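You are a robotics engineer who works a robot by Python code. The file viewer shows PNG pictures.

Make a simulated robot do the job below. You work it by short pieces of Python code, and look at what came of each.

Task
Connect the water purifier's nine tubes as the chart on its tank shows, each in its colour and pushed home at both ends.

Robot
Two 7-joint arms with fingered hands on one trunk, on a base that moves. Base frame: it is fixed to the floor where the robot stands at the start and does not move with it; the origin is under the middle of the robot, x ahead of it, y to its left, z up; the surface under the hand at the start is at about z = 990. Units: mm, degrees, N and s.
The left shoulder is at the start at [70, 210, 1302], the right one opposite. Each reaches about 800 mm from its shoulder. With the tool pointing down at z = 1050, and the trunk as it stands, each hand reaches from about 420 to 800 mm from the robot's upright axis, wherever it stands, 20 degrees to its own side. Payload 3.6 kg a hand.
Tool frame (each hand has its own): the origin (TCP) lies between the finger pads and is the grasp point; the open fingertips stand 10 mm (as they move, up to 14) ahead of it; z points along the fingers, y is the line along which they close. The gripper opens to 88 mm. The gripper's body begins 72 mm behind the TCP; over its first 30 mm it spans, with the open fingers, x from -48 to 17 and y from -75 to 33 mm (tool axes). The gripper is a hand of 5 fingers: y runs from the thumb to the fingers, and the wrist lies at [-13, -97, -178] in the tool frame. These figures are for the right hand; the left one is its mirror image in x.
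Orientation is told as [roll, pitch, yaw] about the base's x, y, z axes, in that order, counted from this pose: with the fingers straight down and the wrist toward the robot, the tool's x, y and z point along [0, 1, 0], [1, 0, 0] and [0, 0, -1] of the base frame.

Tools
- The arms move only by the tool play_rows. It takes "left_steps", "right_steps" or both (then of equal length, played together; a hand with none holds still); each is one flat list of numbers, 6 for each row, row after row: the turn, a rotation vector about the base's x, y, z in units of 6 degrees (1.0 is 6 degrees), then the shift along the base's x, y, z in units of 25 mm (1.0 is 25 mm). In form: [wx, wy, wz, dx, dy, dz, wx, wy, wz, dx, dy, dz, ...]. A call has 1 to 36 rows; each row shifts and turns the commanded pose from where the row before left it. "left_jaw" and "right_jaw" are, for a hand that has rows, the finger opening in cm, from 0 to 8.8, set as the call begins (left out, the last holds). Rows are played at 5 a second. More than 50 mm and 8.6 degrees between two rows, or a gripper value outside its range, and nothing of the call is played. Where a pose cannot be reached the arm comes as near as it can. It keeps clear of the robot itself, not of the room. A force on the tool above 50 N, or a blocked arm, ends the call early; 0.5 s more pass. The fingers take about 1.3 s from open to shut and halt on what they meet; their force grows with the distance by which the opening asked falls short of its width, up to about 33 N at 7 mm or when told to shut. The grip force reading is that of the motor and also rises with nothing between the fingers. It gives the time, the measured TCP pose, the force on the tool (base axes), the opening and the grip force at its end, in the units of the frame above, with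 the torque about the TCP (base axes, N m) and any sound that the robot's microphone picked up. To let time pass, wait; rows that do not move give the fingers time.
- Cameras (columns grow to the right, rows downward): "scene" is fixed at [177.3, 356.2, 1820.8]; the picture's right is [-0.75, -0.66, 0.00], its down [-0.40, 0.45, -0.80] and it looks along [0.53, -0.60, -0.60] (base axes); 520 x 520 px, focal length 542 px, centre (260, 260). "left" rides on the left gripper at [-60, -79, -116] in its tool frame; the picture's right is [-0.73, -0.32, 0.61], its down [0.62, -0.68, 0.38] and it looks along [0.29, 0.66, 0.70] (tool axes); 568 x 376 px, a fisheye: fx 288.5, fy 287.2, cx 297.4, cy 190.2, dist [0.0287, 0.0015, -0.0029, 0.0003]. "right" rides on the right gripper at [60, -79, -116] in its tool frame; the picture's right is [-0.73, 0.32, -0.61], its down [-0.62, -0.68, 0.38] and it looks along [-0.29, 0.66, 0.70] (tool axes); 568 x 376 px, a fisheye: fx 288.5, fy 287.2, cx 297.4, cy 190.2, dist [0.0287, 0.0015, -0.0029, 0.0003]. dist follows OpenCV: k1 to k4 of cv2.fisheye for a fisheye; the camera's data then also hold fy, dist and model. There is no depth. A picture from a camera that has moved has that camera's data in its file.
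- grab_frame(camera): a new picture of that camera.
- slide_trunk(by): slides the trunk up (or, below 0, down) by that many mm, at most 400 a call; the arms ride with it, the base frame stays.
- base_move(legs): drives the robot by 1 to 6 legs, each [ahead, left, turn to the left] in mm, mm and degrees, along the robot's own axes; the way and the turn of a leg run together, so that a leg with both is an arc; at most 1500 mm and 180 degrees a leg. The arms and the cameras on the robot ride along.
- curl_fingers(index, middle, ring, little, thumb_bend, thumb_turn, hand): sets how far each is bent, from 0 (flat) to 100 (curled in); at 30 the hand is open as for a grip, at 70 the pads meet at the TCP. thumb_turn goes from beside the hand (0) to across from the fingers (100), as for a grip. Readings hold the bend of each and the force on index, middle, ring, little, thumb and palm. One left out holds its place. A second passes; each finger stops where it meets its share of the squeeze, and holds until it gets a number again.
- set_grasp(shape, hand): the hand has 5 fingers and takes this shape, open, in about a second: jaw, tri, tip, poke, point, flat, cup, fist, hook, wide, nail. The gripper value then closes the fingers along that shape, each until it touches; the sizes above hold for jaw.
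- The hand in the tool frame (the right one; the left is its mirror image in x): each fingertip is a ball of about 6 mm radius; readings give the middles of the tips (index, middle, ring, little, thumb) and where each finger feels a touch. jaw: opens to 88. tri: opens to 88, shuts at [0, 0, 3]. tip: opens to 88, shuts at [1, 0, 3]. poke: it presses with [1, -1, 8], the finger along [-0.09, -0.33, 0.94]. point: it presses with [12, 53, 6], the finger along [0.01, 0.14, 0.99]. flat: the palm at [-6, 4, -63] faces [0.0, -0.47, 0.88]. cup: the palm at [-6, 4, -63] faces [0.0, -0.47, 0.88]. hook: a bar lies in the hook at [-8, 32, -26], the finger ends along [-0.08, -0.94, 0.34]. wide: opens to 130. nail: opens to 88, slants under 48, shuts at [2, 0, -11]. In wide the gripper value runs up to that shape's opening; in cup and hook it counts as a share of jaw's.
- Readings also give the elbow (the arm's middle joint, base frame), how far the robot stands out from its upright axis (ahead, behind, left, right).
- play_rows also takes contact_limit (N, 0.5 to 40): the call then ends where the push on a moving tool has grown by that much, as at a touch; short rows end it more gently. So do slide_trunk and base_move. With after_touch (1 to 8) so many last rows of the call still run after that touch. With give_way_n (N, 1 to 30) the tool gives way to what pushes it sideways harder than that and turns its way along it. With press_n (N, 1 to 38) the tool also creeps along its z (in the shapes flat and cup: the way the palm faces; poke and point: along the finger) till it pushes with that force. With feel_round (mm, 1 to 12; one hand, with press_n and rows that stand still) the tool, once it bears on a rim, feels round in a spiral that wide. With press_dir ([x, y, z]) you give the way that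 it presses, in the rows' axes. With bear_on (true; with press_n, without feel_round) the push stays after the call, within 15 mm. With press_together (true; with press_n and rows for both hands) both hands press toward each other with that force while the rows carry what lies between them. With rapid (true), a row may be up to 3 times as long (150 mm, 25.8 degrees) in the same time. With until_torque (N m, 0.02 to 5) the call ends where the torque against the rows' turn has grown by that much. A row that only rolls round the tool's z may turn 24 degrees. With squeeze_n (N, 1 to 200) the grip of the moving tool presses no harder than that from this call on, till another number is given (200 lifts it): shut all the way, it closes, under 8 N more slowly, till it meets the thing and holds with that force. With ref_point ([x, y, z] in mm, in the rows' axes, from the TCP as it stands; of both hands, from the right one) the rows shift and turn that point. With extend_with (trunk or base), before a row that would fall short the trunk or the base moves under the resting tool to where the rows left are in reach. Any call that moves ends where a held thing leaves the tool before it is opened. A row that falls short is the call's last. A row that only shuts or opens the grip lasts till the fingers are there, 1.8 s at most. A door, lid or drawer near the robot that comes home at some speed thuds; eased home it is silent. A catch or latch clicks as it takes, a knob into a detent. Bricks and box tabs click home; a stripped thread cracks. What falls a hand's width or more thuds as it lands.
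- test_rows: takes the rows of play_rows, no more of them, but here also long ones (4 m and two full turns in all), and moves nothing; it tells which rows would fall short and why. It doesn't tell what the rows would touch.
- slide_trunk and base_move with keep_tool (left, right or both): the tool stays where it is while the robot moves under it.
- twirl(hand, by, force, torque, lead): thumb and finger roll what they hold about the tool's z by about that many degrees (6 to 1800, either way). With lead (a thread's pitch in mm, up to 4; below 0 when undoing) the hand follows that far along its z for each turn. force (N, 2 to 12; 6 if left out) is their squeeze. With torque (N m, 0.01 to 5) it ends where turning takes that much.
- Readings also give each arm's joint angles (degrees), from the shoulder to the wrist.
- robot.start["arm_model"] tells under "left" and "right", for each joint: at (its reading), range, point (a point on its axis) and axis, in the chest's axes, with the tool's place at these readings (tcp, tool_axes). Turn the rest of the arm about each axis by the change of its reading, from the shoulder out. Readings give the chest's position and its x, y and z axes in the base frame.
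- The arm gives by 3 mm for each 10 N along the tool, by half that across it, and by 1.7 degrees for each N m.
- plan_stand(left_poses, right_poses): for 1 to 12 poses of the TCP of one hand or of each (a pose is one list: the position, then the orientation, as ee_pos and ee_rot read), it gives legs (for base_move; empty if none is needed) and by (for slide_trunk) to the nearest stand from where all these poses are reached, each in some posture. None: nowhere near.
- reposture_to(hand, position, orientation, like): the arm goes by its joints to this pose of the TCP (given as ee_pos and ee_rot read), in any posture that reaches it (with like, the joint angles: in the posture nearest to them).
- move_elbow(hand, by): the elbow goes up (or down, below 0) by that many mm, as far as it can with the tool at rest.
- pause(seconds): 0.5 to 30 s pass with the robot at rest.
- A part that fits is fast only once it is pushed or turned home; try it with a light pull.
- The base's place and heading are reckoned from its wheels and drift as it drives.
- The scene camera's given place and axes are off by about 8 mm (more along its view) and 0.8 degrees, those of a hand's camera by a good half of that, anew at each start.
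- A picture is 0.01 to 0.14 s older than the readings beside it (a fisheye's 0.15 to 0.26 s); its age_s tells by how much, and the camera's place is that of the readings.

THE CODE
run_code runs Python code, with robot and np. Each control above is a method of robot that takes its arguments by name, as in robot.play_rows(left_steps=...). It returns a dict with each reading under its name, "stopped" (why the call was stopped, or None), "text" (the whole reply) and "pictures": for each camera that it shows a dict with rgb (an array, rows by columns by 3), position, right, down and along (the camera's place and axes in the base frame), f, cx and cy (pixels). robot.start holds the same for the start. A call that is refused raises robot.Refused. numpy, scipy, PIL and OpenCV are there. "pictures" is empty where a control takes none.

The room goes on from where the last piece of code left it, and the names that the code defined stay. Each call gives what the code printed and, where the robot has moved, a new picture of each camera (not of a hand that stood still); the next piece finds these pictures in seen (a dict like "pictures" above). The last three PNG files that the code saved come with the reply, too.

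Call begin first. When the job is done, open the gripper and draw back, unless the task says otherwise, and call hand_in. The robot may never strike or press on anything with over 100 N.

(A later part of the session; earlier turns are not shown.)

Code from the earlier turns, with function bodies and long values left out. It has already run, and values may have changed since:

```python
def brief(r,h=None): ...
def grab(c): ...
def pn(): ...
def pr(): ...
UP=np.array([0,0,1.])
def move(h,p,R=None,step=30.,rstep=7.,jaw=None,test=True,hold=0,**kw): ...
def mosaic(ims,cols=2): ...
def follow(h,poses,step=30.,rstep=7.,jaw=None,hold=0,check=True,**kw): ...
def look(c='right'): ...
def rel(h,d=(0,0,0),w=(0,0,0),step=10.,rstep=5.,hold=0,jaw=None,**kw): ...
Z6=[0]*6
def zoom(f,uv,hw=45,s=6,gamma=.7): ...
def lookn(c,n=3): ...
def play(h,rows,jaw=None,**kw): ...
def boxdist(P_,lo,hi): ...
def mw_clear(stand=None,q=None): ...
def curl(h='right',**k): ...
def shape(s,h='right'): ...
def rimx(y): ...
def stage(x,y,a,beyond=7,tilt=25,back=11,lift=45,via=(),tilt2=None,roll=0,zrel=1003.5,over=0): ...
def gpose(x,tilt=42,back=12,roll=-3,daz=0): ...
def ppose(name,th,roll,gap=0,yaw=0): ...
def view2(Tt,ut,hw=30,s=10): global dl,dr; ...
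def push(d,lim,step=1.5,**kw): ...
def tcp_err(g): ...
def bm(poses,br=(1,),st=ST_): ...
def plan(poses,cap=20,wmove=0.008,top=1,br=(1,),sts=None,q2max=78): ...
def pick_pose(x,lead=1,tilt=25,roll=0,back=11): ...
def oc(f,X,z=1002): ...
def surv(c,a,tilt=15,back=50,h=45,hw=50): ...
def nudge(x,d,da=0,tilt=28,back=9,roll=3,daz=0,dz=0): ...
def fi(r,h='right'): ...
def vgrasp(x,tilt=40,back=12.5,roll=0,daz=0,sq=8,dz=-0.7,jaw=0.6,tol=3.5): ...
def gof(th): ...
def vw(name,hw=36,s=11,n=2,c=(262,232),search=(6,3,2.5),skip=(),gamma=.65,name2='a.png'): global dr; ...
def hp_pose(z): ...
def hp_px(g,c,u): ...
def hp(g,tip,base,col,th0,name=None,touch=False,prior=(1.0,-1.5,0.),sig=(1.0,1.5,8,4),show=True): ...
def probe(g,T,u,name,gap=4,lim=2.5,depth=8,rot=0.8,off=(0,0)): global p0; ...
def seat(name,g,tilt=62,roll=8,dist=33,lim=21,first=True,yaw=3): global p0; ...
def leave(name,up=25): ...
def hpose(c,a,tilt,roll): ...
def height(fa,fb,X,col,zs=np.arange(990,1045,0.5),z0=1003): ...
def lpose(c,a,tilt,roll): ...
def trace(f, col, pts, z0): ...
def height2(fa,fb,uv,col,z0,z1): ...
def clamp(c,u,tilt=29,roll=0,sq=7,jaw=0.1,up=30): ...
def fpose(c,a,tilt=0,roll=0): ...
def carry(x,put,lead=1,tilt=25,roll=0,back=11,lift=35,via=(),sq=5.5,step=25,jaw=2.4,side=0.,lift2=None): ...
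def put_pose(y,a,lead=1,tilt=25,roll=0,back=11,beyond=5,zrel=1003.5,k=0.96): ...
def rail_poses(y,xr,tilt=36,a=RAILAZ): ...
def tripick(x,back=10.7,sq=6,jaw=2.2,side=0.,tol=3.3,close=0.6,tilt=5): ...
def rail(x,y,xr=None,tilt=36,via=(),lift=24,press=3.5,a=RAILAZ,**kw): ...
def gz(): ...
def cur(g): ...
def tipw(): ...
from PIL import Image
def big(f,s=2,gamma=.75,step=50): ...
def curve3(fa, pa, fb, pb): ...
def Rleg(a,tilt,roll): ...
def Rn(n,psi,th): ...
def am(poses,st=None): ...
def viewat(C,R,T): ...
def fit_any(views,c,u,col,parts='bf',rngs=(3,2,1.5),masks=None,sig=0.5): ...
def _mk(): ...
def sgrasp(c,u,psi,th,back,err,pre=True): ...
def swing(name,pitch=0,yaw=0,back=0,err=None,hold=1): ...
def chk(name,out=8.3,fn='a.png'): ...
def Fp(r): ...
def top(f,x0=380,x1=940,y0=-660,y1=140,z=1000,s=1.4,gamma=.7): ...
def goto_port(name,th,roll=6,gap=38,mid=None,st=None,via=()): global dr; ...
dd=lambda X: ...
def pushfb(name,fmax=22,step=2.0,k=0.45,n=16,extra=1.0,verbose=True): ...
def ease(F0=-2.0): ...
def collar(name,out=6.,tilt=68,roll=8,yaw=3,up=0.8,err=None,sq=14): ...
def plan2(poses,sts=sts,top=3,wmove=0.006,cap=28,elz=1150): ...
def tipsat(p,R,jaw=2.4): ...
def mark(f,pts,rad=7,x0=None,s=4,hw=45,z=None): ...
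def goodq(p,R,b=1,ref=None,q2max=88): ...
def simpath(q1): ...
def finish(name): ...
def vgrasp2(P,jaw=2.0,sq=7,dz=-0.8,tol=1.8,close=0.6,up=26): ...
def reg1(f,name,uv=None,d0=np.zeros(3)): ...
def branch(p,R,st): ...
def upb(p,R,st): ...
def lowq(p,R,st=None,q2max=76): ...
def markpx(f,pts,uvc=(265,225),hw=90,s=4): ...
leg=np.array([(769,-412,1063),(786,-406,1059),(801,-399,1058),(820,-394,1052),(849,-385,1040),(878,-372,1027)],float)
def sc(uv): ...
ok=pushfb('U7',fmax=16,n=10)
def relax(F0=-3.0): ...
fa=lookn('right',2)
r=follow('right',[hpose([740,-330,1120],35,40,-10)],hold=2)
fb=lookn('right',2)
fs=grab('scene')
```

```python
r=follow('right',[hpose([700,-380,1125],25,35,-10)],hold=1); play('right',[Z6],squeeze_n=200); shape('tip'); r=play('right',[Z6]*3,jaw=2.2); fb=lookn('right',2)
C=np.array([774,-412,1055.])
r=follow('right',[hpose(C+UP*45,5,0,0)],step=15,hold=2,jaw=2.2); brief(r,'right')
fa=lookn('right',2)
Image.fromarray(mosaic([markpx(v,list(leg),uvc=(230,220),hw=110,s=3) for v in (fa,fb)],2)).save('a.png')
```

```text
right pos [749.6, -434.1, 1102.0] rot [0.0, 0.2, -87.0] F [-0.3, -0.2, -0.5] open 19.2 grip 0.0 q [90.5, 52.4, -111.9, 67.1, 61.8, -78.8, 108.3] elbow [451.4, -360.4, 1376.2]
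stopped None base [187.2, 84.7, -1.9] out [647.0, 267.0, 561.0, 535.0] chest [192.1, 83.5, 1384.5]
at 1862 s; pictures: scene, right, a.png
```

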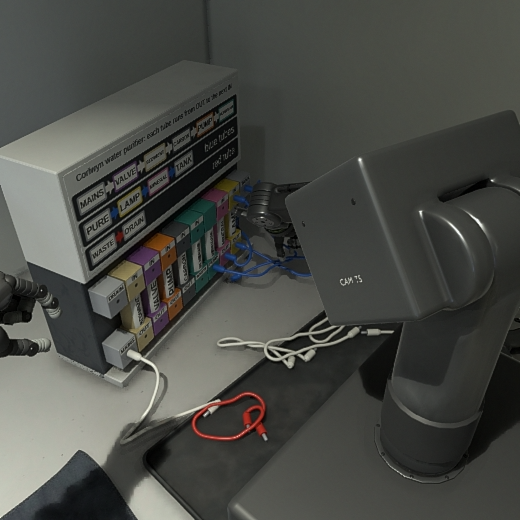

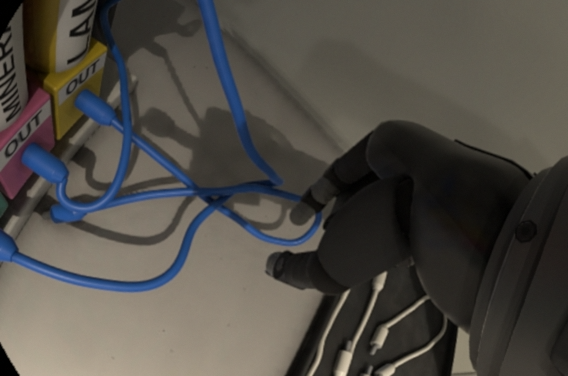

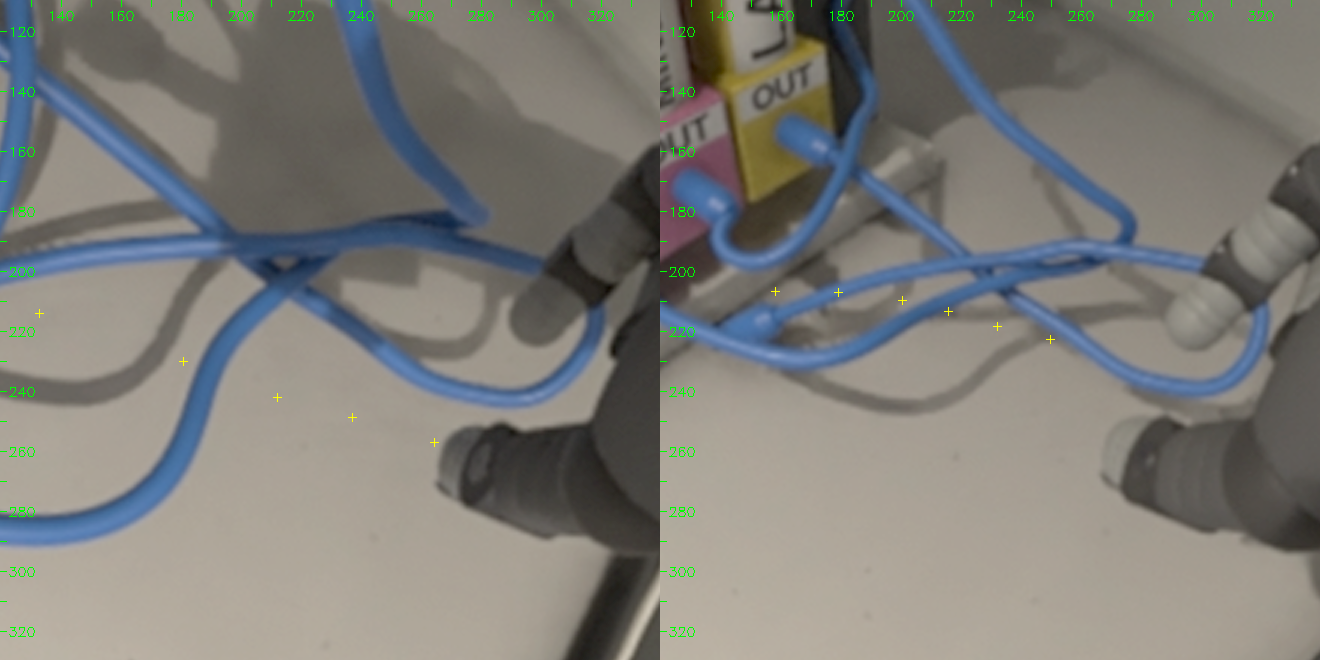

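```python
r=follow('right',[hpose([745,-340,1125],5,10,-22)],hold=2); fc=lookn('right',2); brief(r,'right'); print(fa['position'].round(),fb['position'].round(),fc['position'].round())
Image.fromarray(mosaic([zoom(fa,(195,200),135,3,.65)[120:690],zoom(fc,(230,170),135,3,.65)[120:690]],2)).save('a.png'); Image.fromarray(zoom(fc,(235,180),110,5,.65)).save('b.png')
```

```text
TEST: right hand would fall short: row 3 (row 3: joint 3, 6 at its end (1 is at the shoulder); short by 18.0 mm and 5.0 degrees; another posture of the arm reaches the last pose; with extend_with the robot looks for a place from which the rows are in reach)
Traceback (most recent call last):
  File "code352", line 1, in <module>
    r=follow('right',[hpose([745,-340,1125],5,10,-22)],hold=2); fc=lookn('right',2); brief(r,'right'); print(fa['position'].round(),fb['position'].round(),fc['position'].round())
  File "code22", line 16, in follow
    if check and not test(h,poses): raise RuntimeError('not reachable')
                                    ^^^^^^^^^^^^^^^^^^^^^^^^^^^^^^^^^^^
RuntimeError: not reachable
at 1862 s; pictures: scene
```

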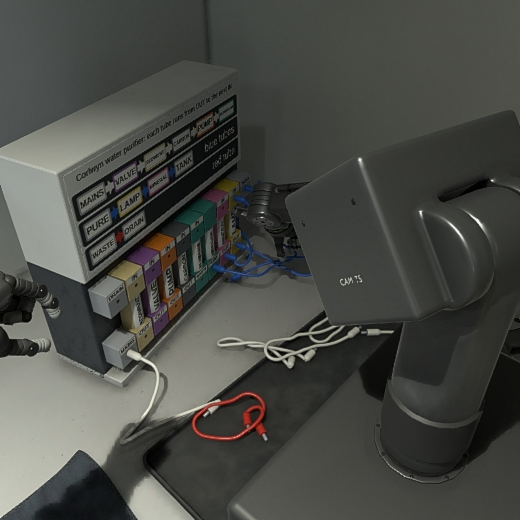

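```python
r=follow('right',[hpose([765,-330,1120],12,15,-8)],hold=2); fc=lookn('right',2); brief(r,'right'); print(fa['position'].round(),fb['position'].round(),fc['position'].round())
Image.fromarray(zoom(fa,(195,200),135,4,.65)[160:920]).save('a.png'); Image.fromarray(zoom(fc,(235,170),110,5,.65)[100:950]).save('b.png')
```

```text
right pos [740.4, -351.0, 1123.5] rot [14.9, -7.9, -80.3] F [0.0, -0.3, 0.4] open 19.2 grip 0.2 q [97.8, 56.5, -121.7, 96.8, 44.6, -80.1, 136.4] elbow [431.3, -376.3, 1405.9]
stopped None base [187.2, 84.7, -1.9] out [585.0, 267.0, 562.0, 528.0] chest [191.2, 83.9, 1392.1]
[ 826. -326. 1218.] [ 637. -296. 1238.] [ 770. -227. 1237.]
at 1863 s; pictures: scene, right, a.png, b.png
```

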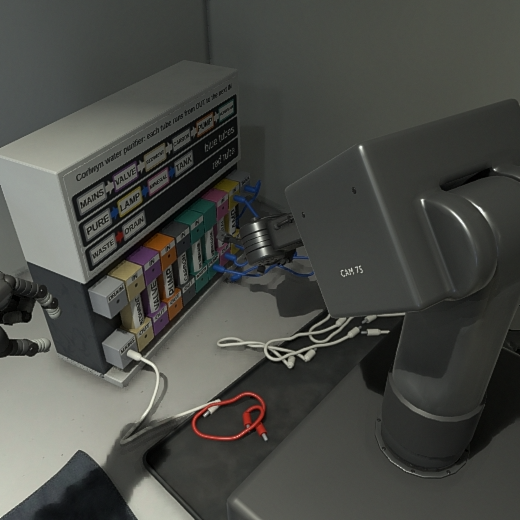

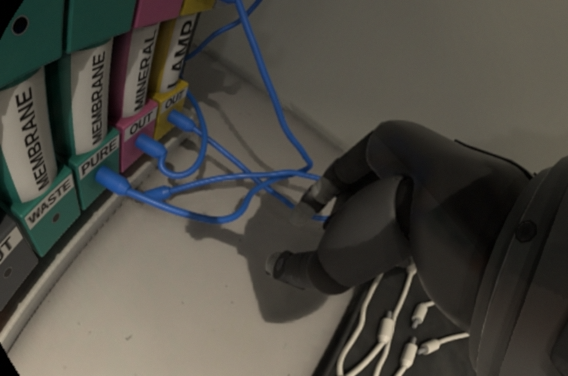

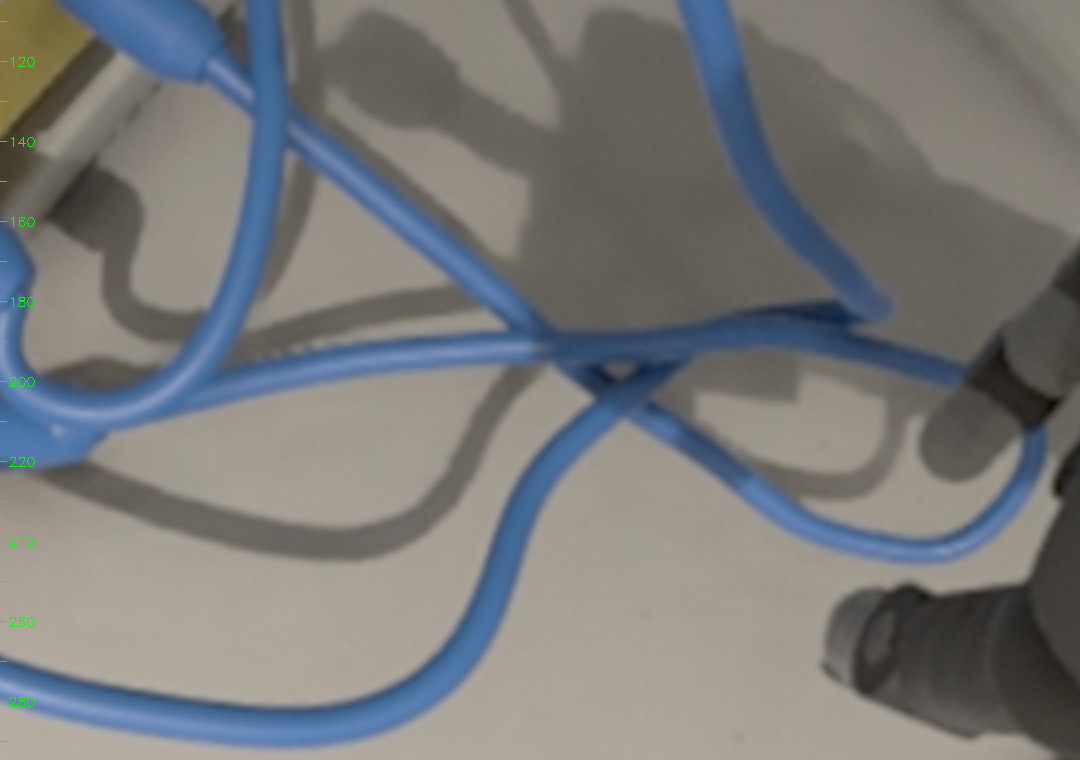

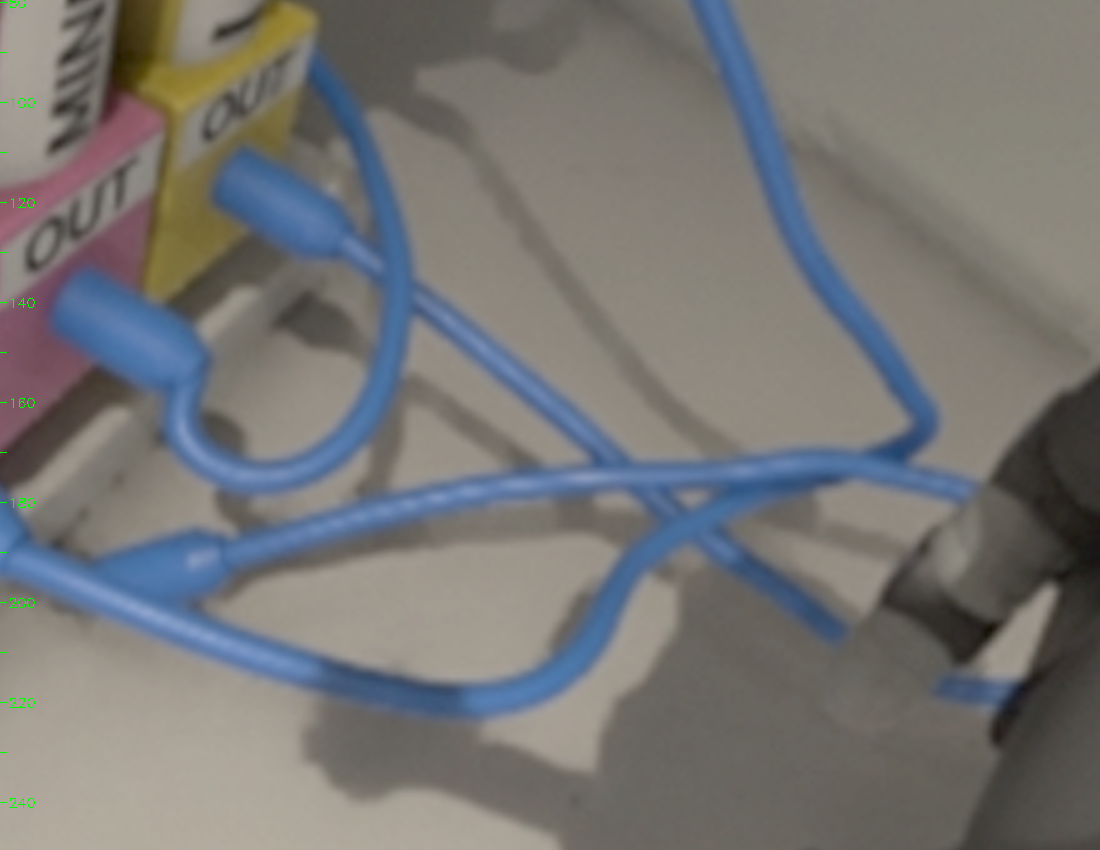

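```python
print('free'); leg=curve3(fa,[(85,213.7),(110,204.5),(147.5,195.7),(185,191.5),(222.5,190.7),(250,187.5),(272.5,190.7),(297.5,198.3)],fc,[(165,192.5),(170,191.2),(195,183.8),(225,177.2),(255,175),(285,172.8),(299,174),(319,178.4),(335,183)])
print('fixed'); fx=curve3(fa,[(112.5,120.5),(160,158.7),(190,183.7),(230,213.7),(260,235),(290,243)],fc,[(190,125),(194,128),(225,152.4),(247,171),(271,191),(293,207),(313,217.6),(327,218.4)])
print('B3'); b3=curve3(fa,[(60,275),(135,287),(172.5,275),(190,232.5),(212.5,206),(232,195),(275,183)],fc,[(129,192),(175,211),(219,220.4),(239,213),(251,192),(269,180),(305,170),(311,164)])
```

```text
free
(85, 213.7) [171. 191.] [ 875. -368. 1020.] [-0.1 -0. ]
(110, 204.5) [189. 186.] [ 867. -384. 1024.] [-0.1 -0. ]
(147.5, 195.7) [216. 179.] [ 851. -404. 1033.] [-0. -0.]
(185, 191.5) [243. 176.] [ 834. -422. 1041.] [-0. -0.]
(222.5, 190.7) [269. 174.] [ 816. -437. 1051.] [-0.1 -0. ]
(250, 187.5) [288. 173.] [ 802. -453. 1053.] [-0.  0.]
(272.5, 190.7) [305. 175.] [ 788. -463. 1056.] [-0.  0.]
(297.5, 198.3) [324. 180.] [ 769. -471. 1061.] [-0.  0.]
fixed
(112.5, 120.5) [193. 127.] [ 897. -410. 1063.] [-0.1 -0.1]
(160, 158.7) [225. 152.] [ 860. -420. 1053.] [-0. -0.]
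(190, 183.7) [246. 170.] [ 835. -426. 1046.] [-0.1 -0. ]
(230, 213.7) [276. 194.] [ 799. -437. 1034.] [-0. -0.]
(260, 235) [299. 210.] [ 770. -442. 1032.] [-0.1  0. ]
(290, 243) [324. 218.] [ 745. -455. 1032.] [-0.1  0. ]
B3
(60, 275) [159. 204.] [ 853. -327. 1059.] [-0. -0.]
(135, 287) [209. 218.] [ 820. -349. 1056.] [-0.2 -0. ]
(172.5, 275) [236. 214.] [ 808. -368. 1057.] [-0.2 -0. ]
(190, 232.5) [247. 198.] [ 814. -401. 1043.] [-0.1 -0. ]
(212.5, 206) [262. 184.] [ 814. -426. 1045.] [-0.1 -0. ]
(232, 195) [276. 178.] [ 808. -441. 1048.] [-0.2 -0. ]
(275, 183) [306. 169.] [ 791. -466. 1062.] [-0.  0.]
at 1863 s; pictures: none, as the robot has not moved
```

```python
C=np.array([767,-471.5,1053.]); p,R=hpose(C,20,8,0)
r=follow('right',[hpose([755,-420,1115],20,10,0),(p+UP*35+[-8,0,0],R)],step=15,hold=1,jaw=2.2); f0=look()
r=move('right',p+UP*14+[-3,0,0],R,step=6,hold=1,test=False)
r=move('right',p,R,step=3,hold=2,test=False,contact_limit=2); fi(r); f1=look(); print(gz()); brief(r,'right')
Image.fromarray(mosaic([markpx(v,leg,(270,235),75,4) for v in (f0,f1)],2)).save('a.png')
```

```text
t 1869.8 open 19.2 ff [0.0, 0.0, 0.0] tips [[0.1, 15.5, 3.8], [-6.7, -2.8, -38.9], [-0.7, -17.0, 3.0]] F [-0.18, 0.05, -0.14] touch [] 
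[ 766.8 -471.3 1053.2]
right pos [738.2, -492.6, 1056.7] rot [8.1, 0.0, -71.9] F [0.0, -0.6, -0.3] open 19.2 grip 0.0 q [86.1, 61.3, -117.2, 67.5, 56.5, -51.4, 102.1] elbow [408.5, -389.8, 1370.3]
stopped None base [187.2, 84.7, -1.9] out [593.0, 267.0, 561.0, 601.0] chest [191.4, 83.6, 1392.7]
at 1870 s; pictures: scene, right, a.png
```

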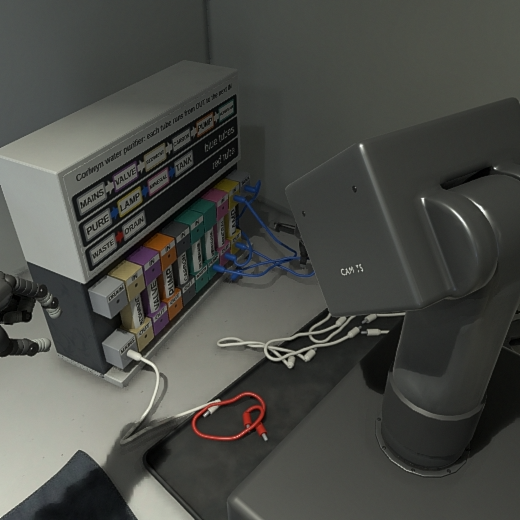

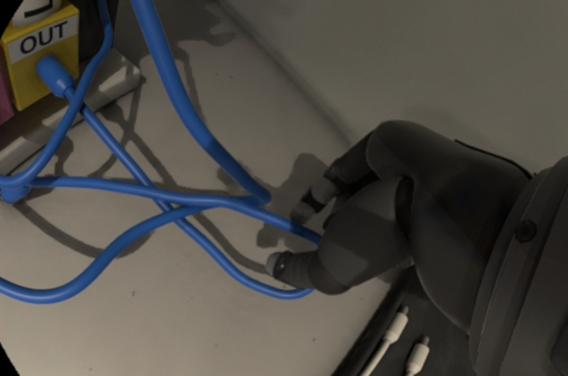

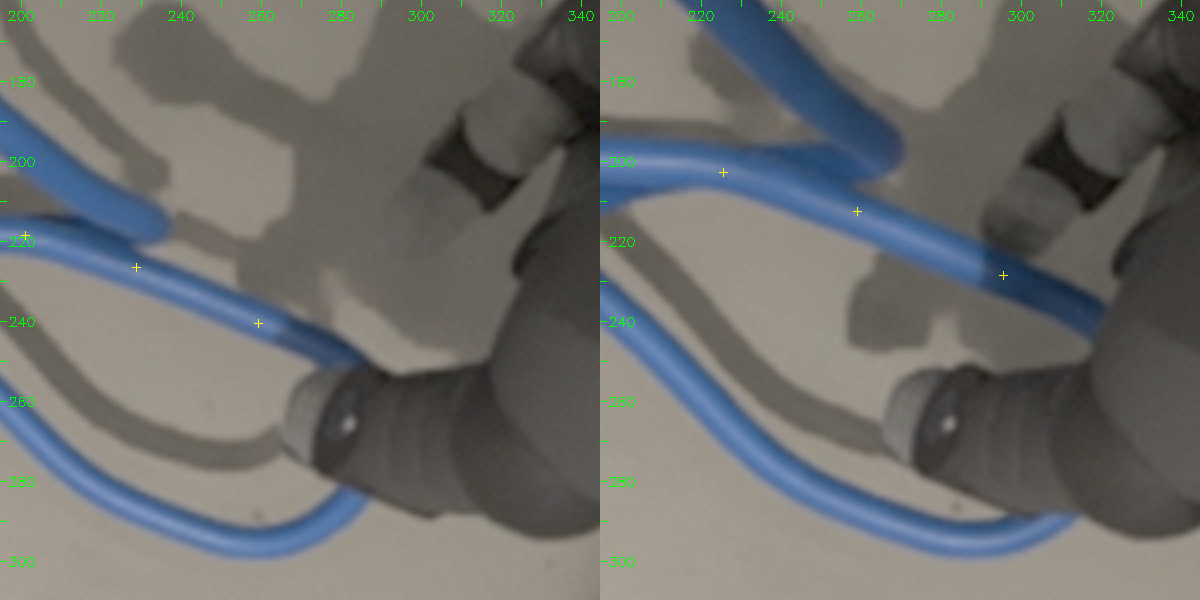

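```python
r=play('right',[Z6]*6,jaw=0.1,squeeze_n=5); fi(r); f0=look()
r=follow('right',[hpose([752,-470,1072],20,8,0),hpose([738,-450,1110],20,12,0),hpose([732,-420,1160],22,22,0)],step=8,hold=3); fi(r); brief(r,'right'); f1=look(); fs=grab('scene')
Image.fromarray(big(f1)).save('a.png'); Image.fromarray(zoom(fs,(260,250),70,6,.6)).save('b.png')
```

```text
t 1872.3 open 0.0 ff [0.0, 0.0, 0.0] tips [[0.9, 6.1, 3.6], [-7.8, -2.2, -47.1], [0.1, -8.1, 3.0]] F [-0.21, -0.14, 0.07] touch [] 
t 1876.4 open 0.0 ff [0.1, 0.0, 0.0] tips [[0.9, 6.1, 3.6], [-7.8, -2.2, -47.1], [0.1, -8.1, 3.0]] F [1.07, 0.5, -1.06] touch [] 
right pos [704.8, -440.8, 1160.9] rot [21.9, 0.1, -70.2] F [0.5, 0.2, -0.2] open 0.0 grip 5.0 q [96.4, 81.2, -109.6, 100.0, 46.4, -60.5, 110.6] elbow [314.3, -430.0, 1390.2]
stopped None base [187.2, 84.7, -1.9] out [547.0, 267.0, 561.0, 571.0] chest [191.4, 83.4, 1392.6]
at 1876 s; pictures: scene, right, a.png, b.png
```

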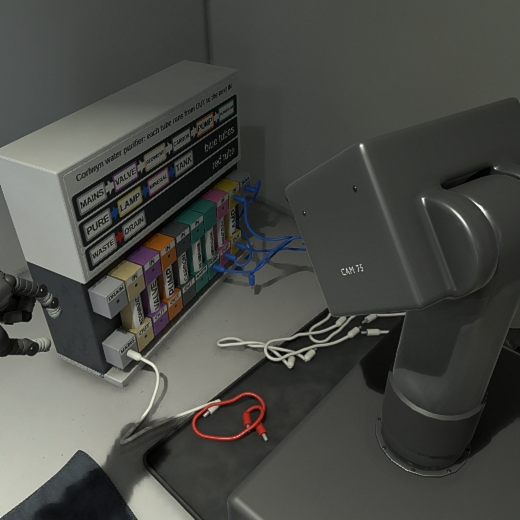

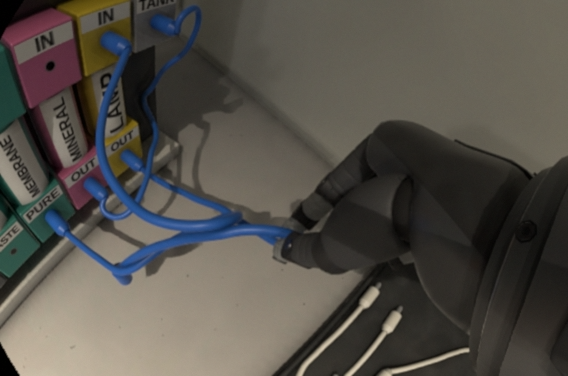

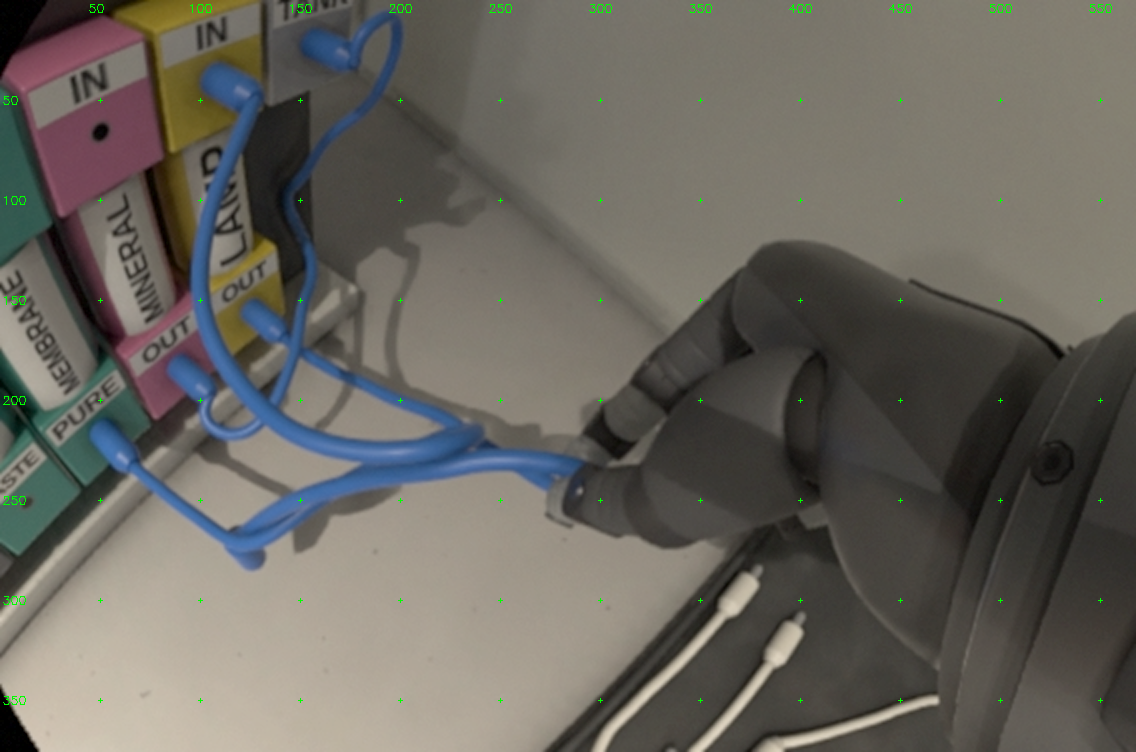

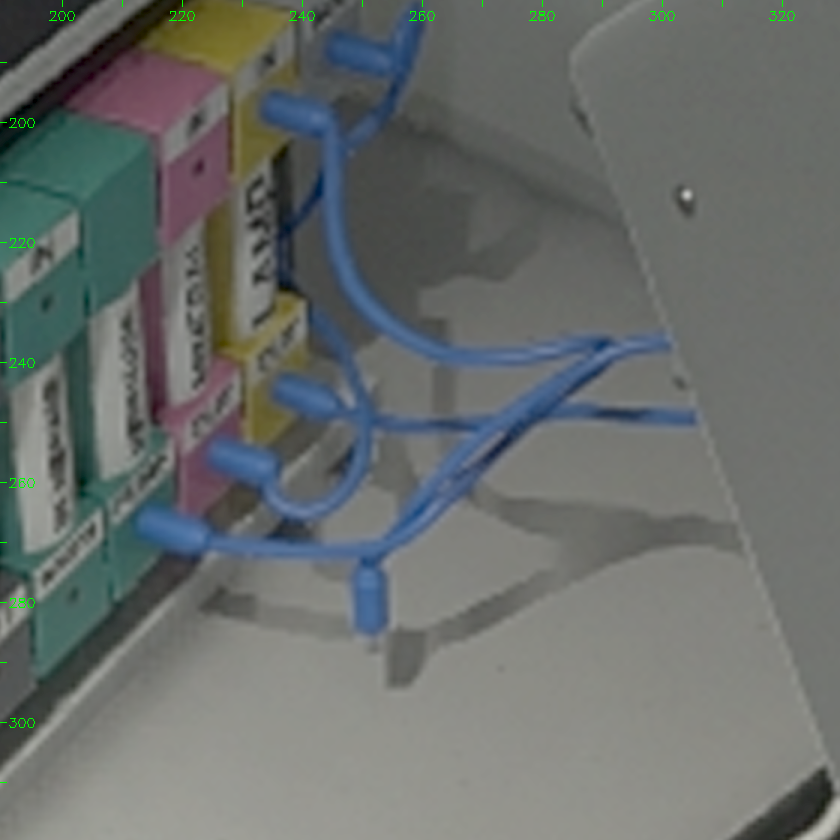

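```python
r=follow('right',[hpose([735,-395,1150],45,20,0),hpose([745,-365,1150],80,22,0)],step=6,rstep=4,hold=3); fi(r); brief(r,'right'); f1=look(); fs=grab('scene')
Image.fromarray(big(f1)).save('a.png'); Image.fromarray(zoom(fs,(260,260),70,6,.6)).save('b.png')
```

```text
t 1881.9 open 0.0 ff [0.1, 0.0, 0.0] tips [[0.9, 6.1, 3.6], [-7.8, -2.2, -47.1], [0.1, -8.1, 3.0]] F [-0.43, -0.28, 0.1] touch [] 
right pos [720.0, -388.7, 1154.3] rot [22.2, 0.2, -11.8] F [-0.3, -0.1, -0.5] open 0.0 grip 5.0 q [90.3, 79.5, -105.4, 84.3, 106.4, -34.1, 12.8] elbow [322.6, -426.1, 1390.1]
stopped None base [187.2, 84.7, -1.9] out [579.0, 267.0, 561.0, 578.0] chest [191.0, 84.3, 1395.9]
at 1882 s; pictures: scene, right, a.png, b.png
```

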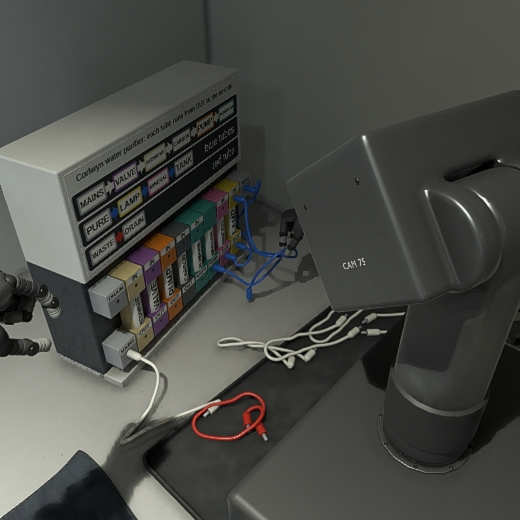

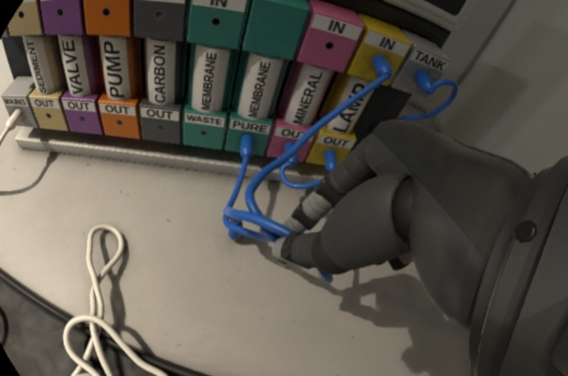

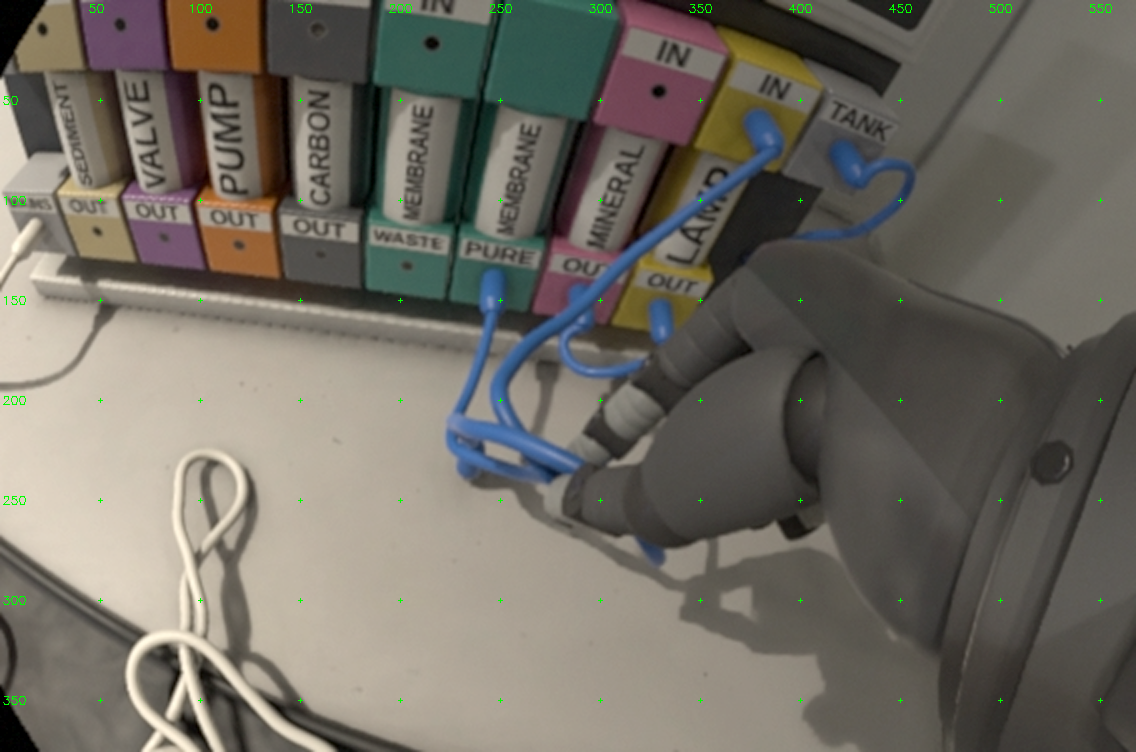

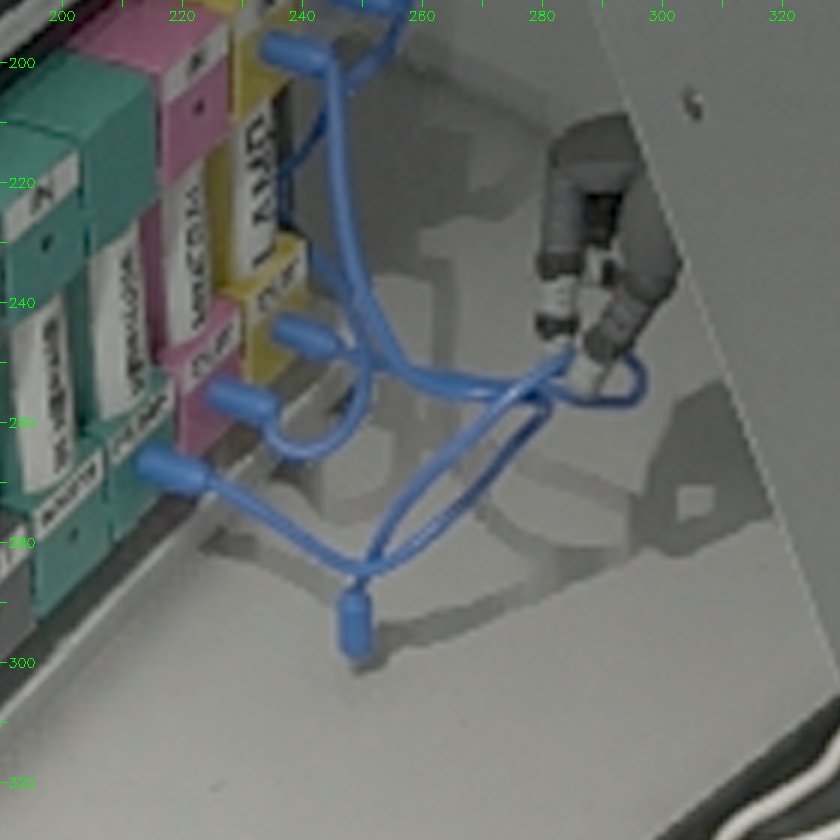

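```python
P=[hpose([748,-368,1165],65,45,0),hpose([752,-368,1178],60,70,0)]; am(P)
r=follow('right',P,step=6,rstep=4,hold=3); fi(r); brief(r,'right'); f1=look(); fs=grab('scene')
Image.fromarray(big(f1)).save('a.png'); Image.fromarray(zoom(fs,(260,260),70,6,.6)).save('b.png')
```

```text
[ 747. -370. 1167.] (20, [-46, 117, -1, 83, 49, 23, 117], [387, -393, 1473]) (49, [18, 77, -25, 83, 110, -32, 21], [315, -417, 1329])
[ 751. -370. 1179.] (39, [75, 82, -105, 78, 29, 28, 133], [331, -421, 1371]) (44, [3, 58, 5, 78, 119, -37, 11], [302, -383, 1239])
t 1885.6 open 0.0 ff [0.0, 0.0, 0.0] tips [[0.9, 6.1, 3.6], [-7.8, -2.2, -47.1], [0.1, -8.1, 3.0]] F [-0.46, -0.41, -0.02] touch [] 
right pos [724.9, -393.0, 1178.8] rot [70.0, 0.0, -32.2] F [0.5, 0.5, 0.1] open 0.0 grip 5.2 q [6.2, 75.8, -20.6, 80.4, 165.2, -24.6, -16.9] elbow [277.4, -424.7, 1314.9]
stopped None base [187.2, 84.7, -1.9] out [570.0, 267.0, 561.0, 603.0] chest [190.9, 84.3, 1395.8]
at 1886 s; pictures: scene, right, a.png, b.png
```

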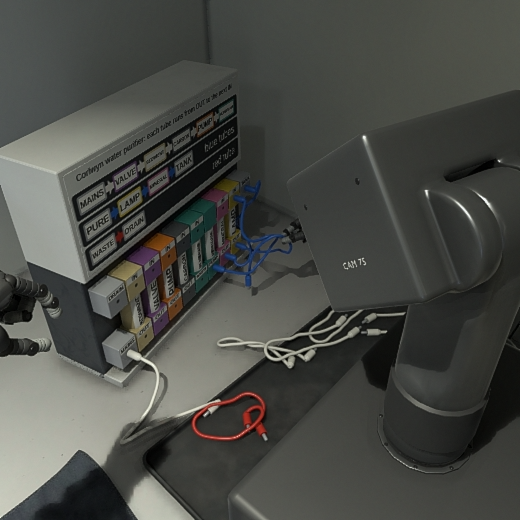

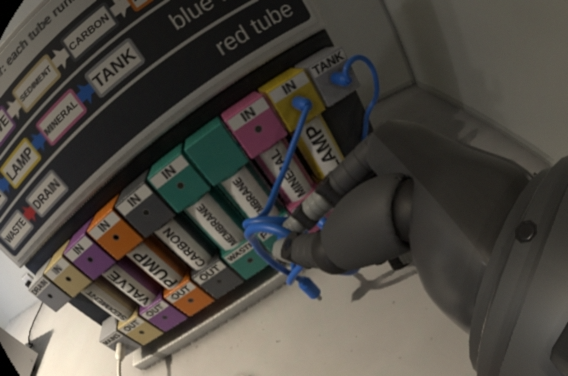

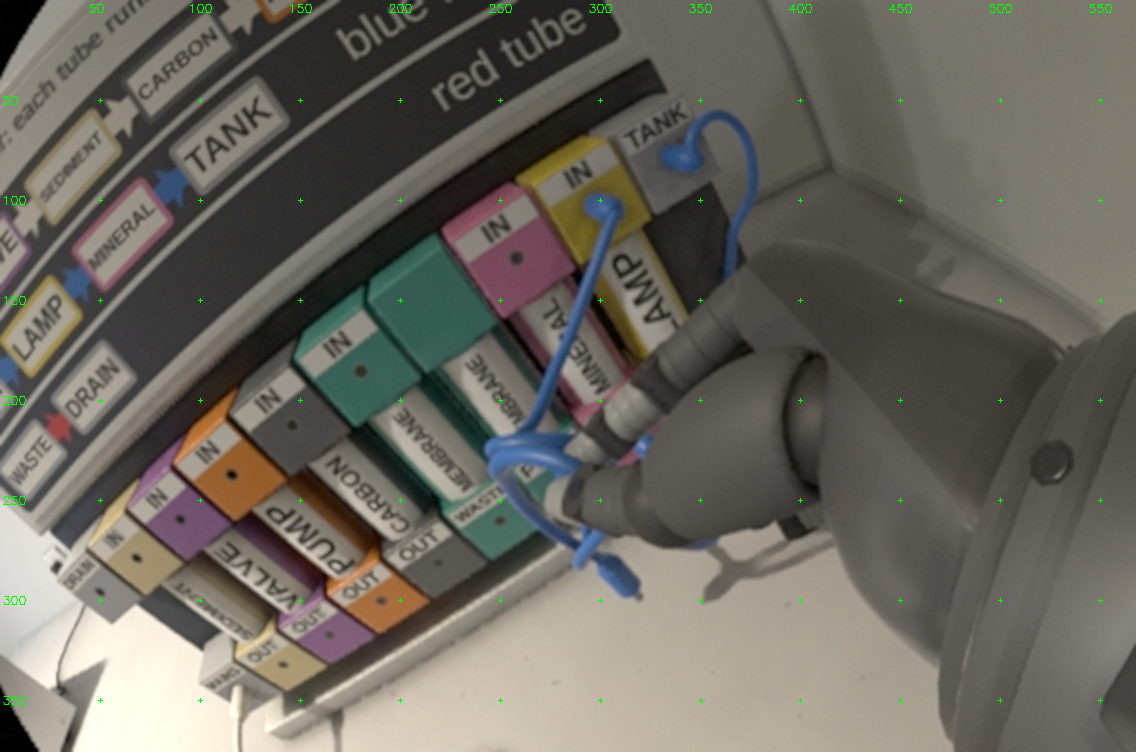

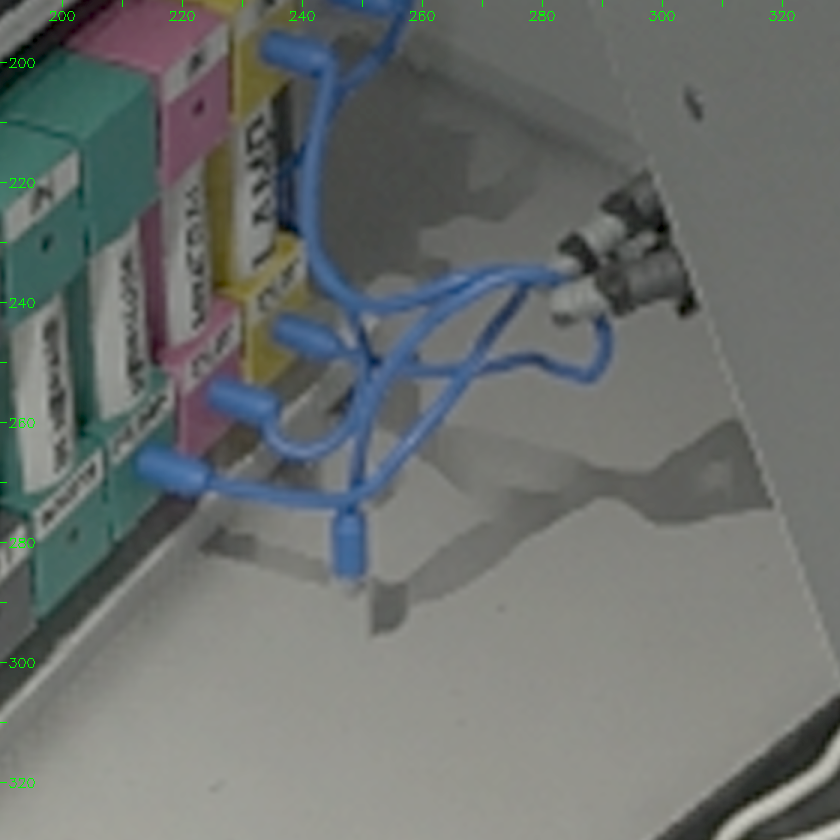

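```python
P=[hpose([745,-378,1150],50,40,0),hpose([735,-390,1110],30,22,0),hpose([730,-400,1070],18,10,0)]
r=follow('right',P,step=6,rstep=4,hold=3); fi(r); brief(r,'right'); f1=look(); fs=grab('scene')
Image.fromarray(big(f1)).save('a.png'); Image.fromarray(zoom(fs,(260,260),70,6,.6)).save('b.png')
```

```text
t 1891.2 open 0.0 ff [0.1, 0.1, 0.0] tips [[0.9, 6.1, 3.6], [-7.8, -2.2, -47.1], [0.1, -8.1, 3.0]] F [0.34, -0.37, 0.08] touch [] 
right pos [703.0, -418.4, 1074.1] rot [10.0, -0.2, -73.6] F [-0.6, 0.0, 0.0] open 0.0 grip 5.3 q [47.7, 67.7, -61.9, 91.9, 35.2, -75.4, 105.9] elbow [357.3, -405.0, 1311.4]
stopped None base [187.2, 84.7, -1.9] out [553.0, 267.0, 562.0, 552.0] chest [190.3, 83.8, 1395.0]
at 1891 s; pictures: scene, right, a.png, b.png
```

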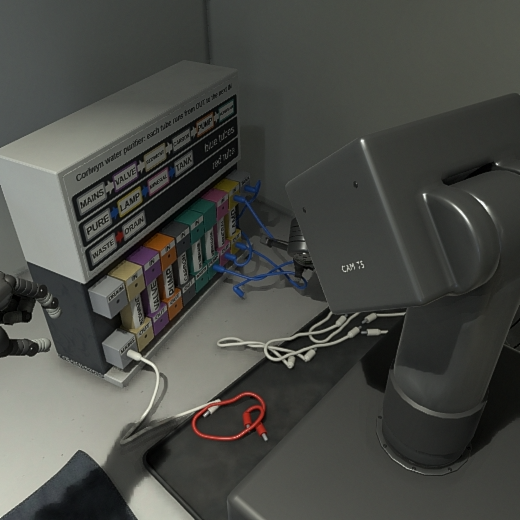

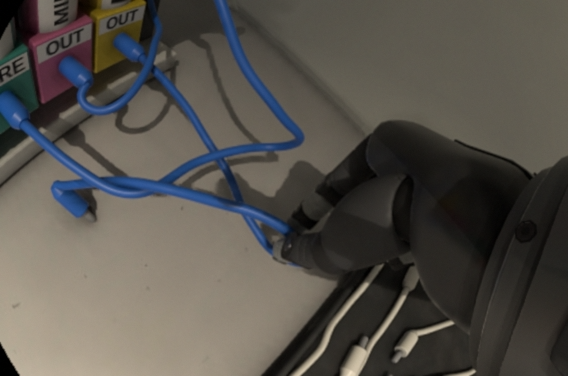

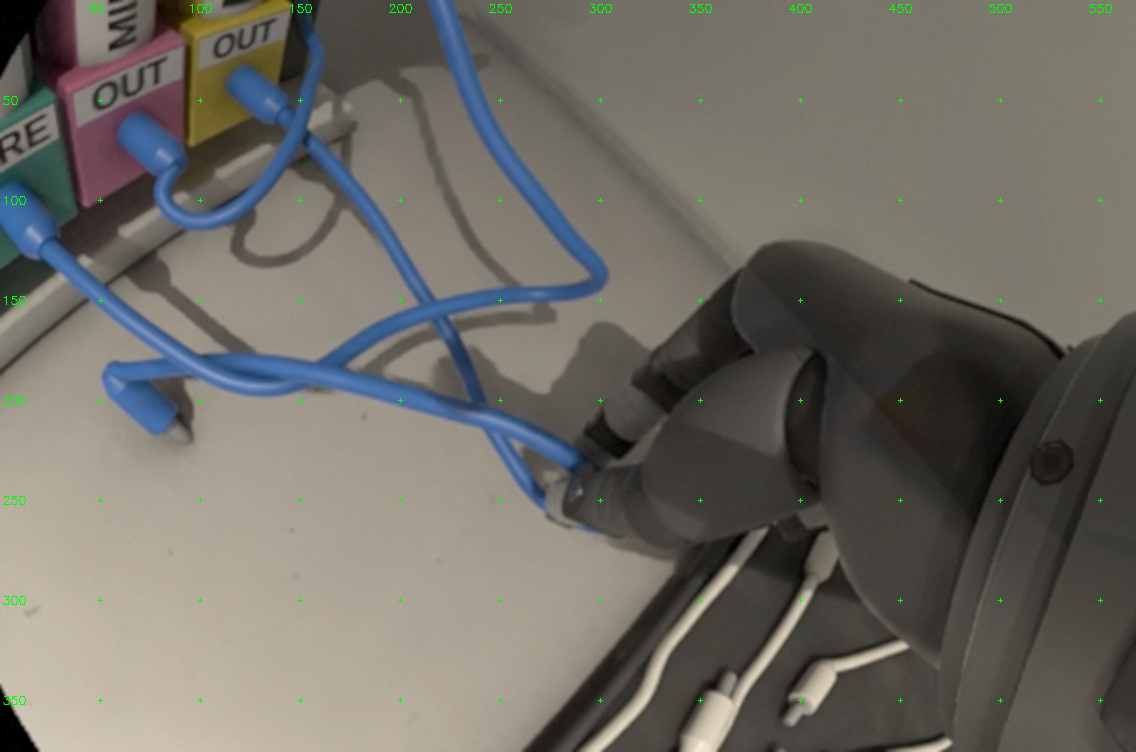

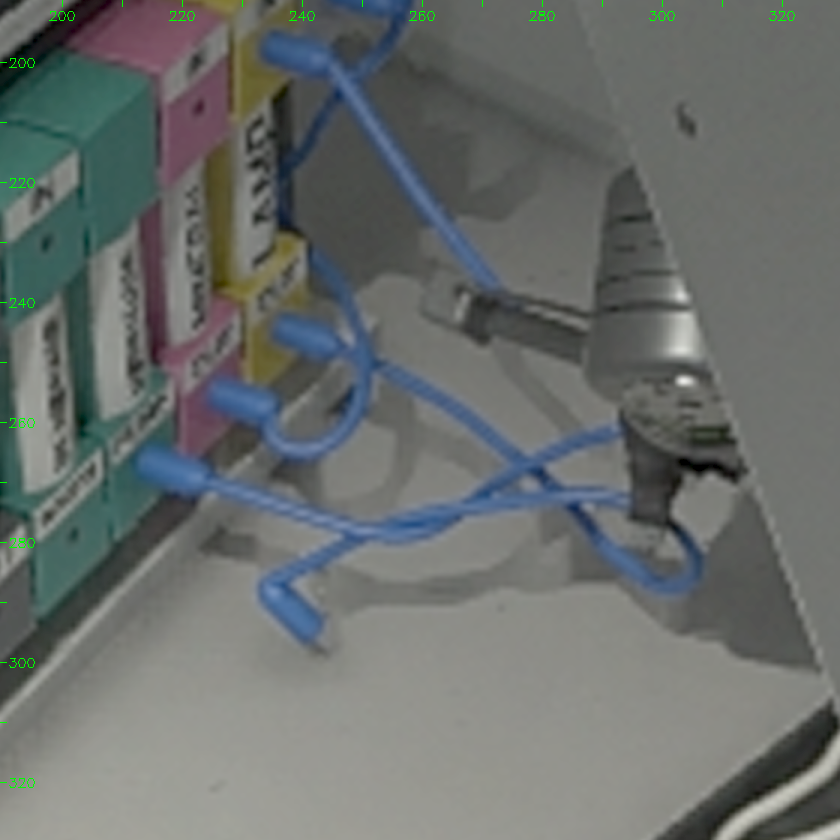

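```python
P=[hpose([722,-415,1070],8,10,0),hpose([724,-425,1062],-2,8,0)]
r=follow('right',P,step=5,rstep=3,hold=3); fi(r); brief(r,'right'); f1=look(); fs=grab('scene')
Image.fromarray(big(f1)).save('a.png'); Image.fromarray(zoom(fs,(260,260),70,6,.6)).save('b.png')
```

```text
t 1893.5 open 0.0 ff [0.0, 0.1, 0.1] tips [[0.9, 6.1, 3.6], [-7.8, -2.2, -47.1], [0.1, -8.1, 3.0]] F [0.63, -0.37, -0.2] touch [] 
right pos [696.9, -444.4, 1066.1] rot [7.9, 0.1, -94.0] F [0.8, -1.0, 0.8] open 0.0 grip 5.0 q [68.9, 63.6, -89.0, 81.1, 45.9, -80.9, 122.7] elbow [392.5, -393.5, 1337.6]
stopped None base [187.2, 84.7, -1.9] out [590.0, 267.0, 562.0, 546.0] chest [191.1, 83.6, 1397.4]
at 1894 s; pictures: scene, right, a.png, b.png
```

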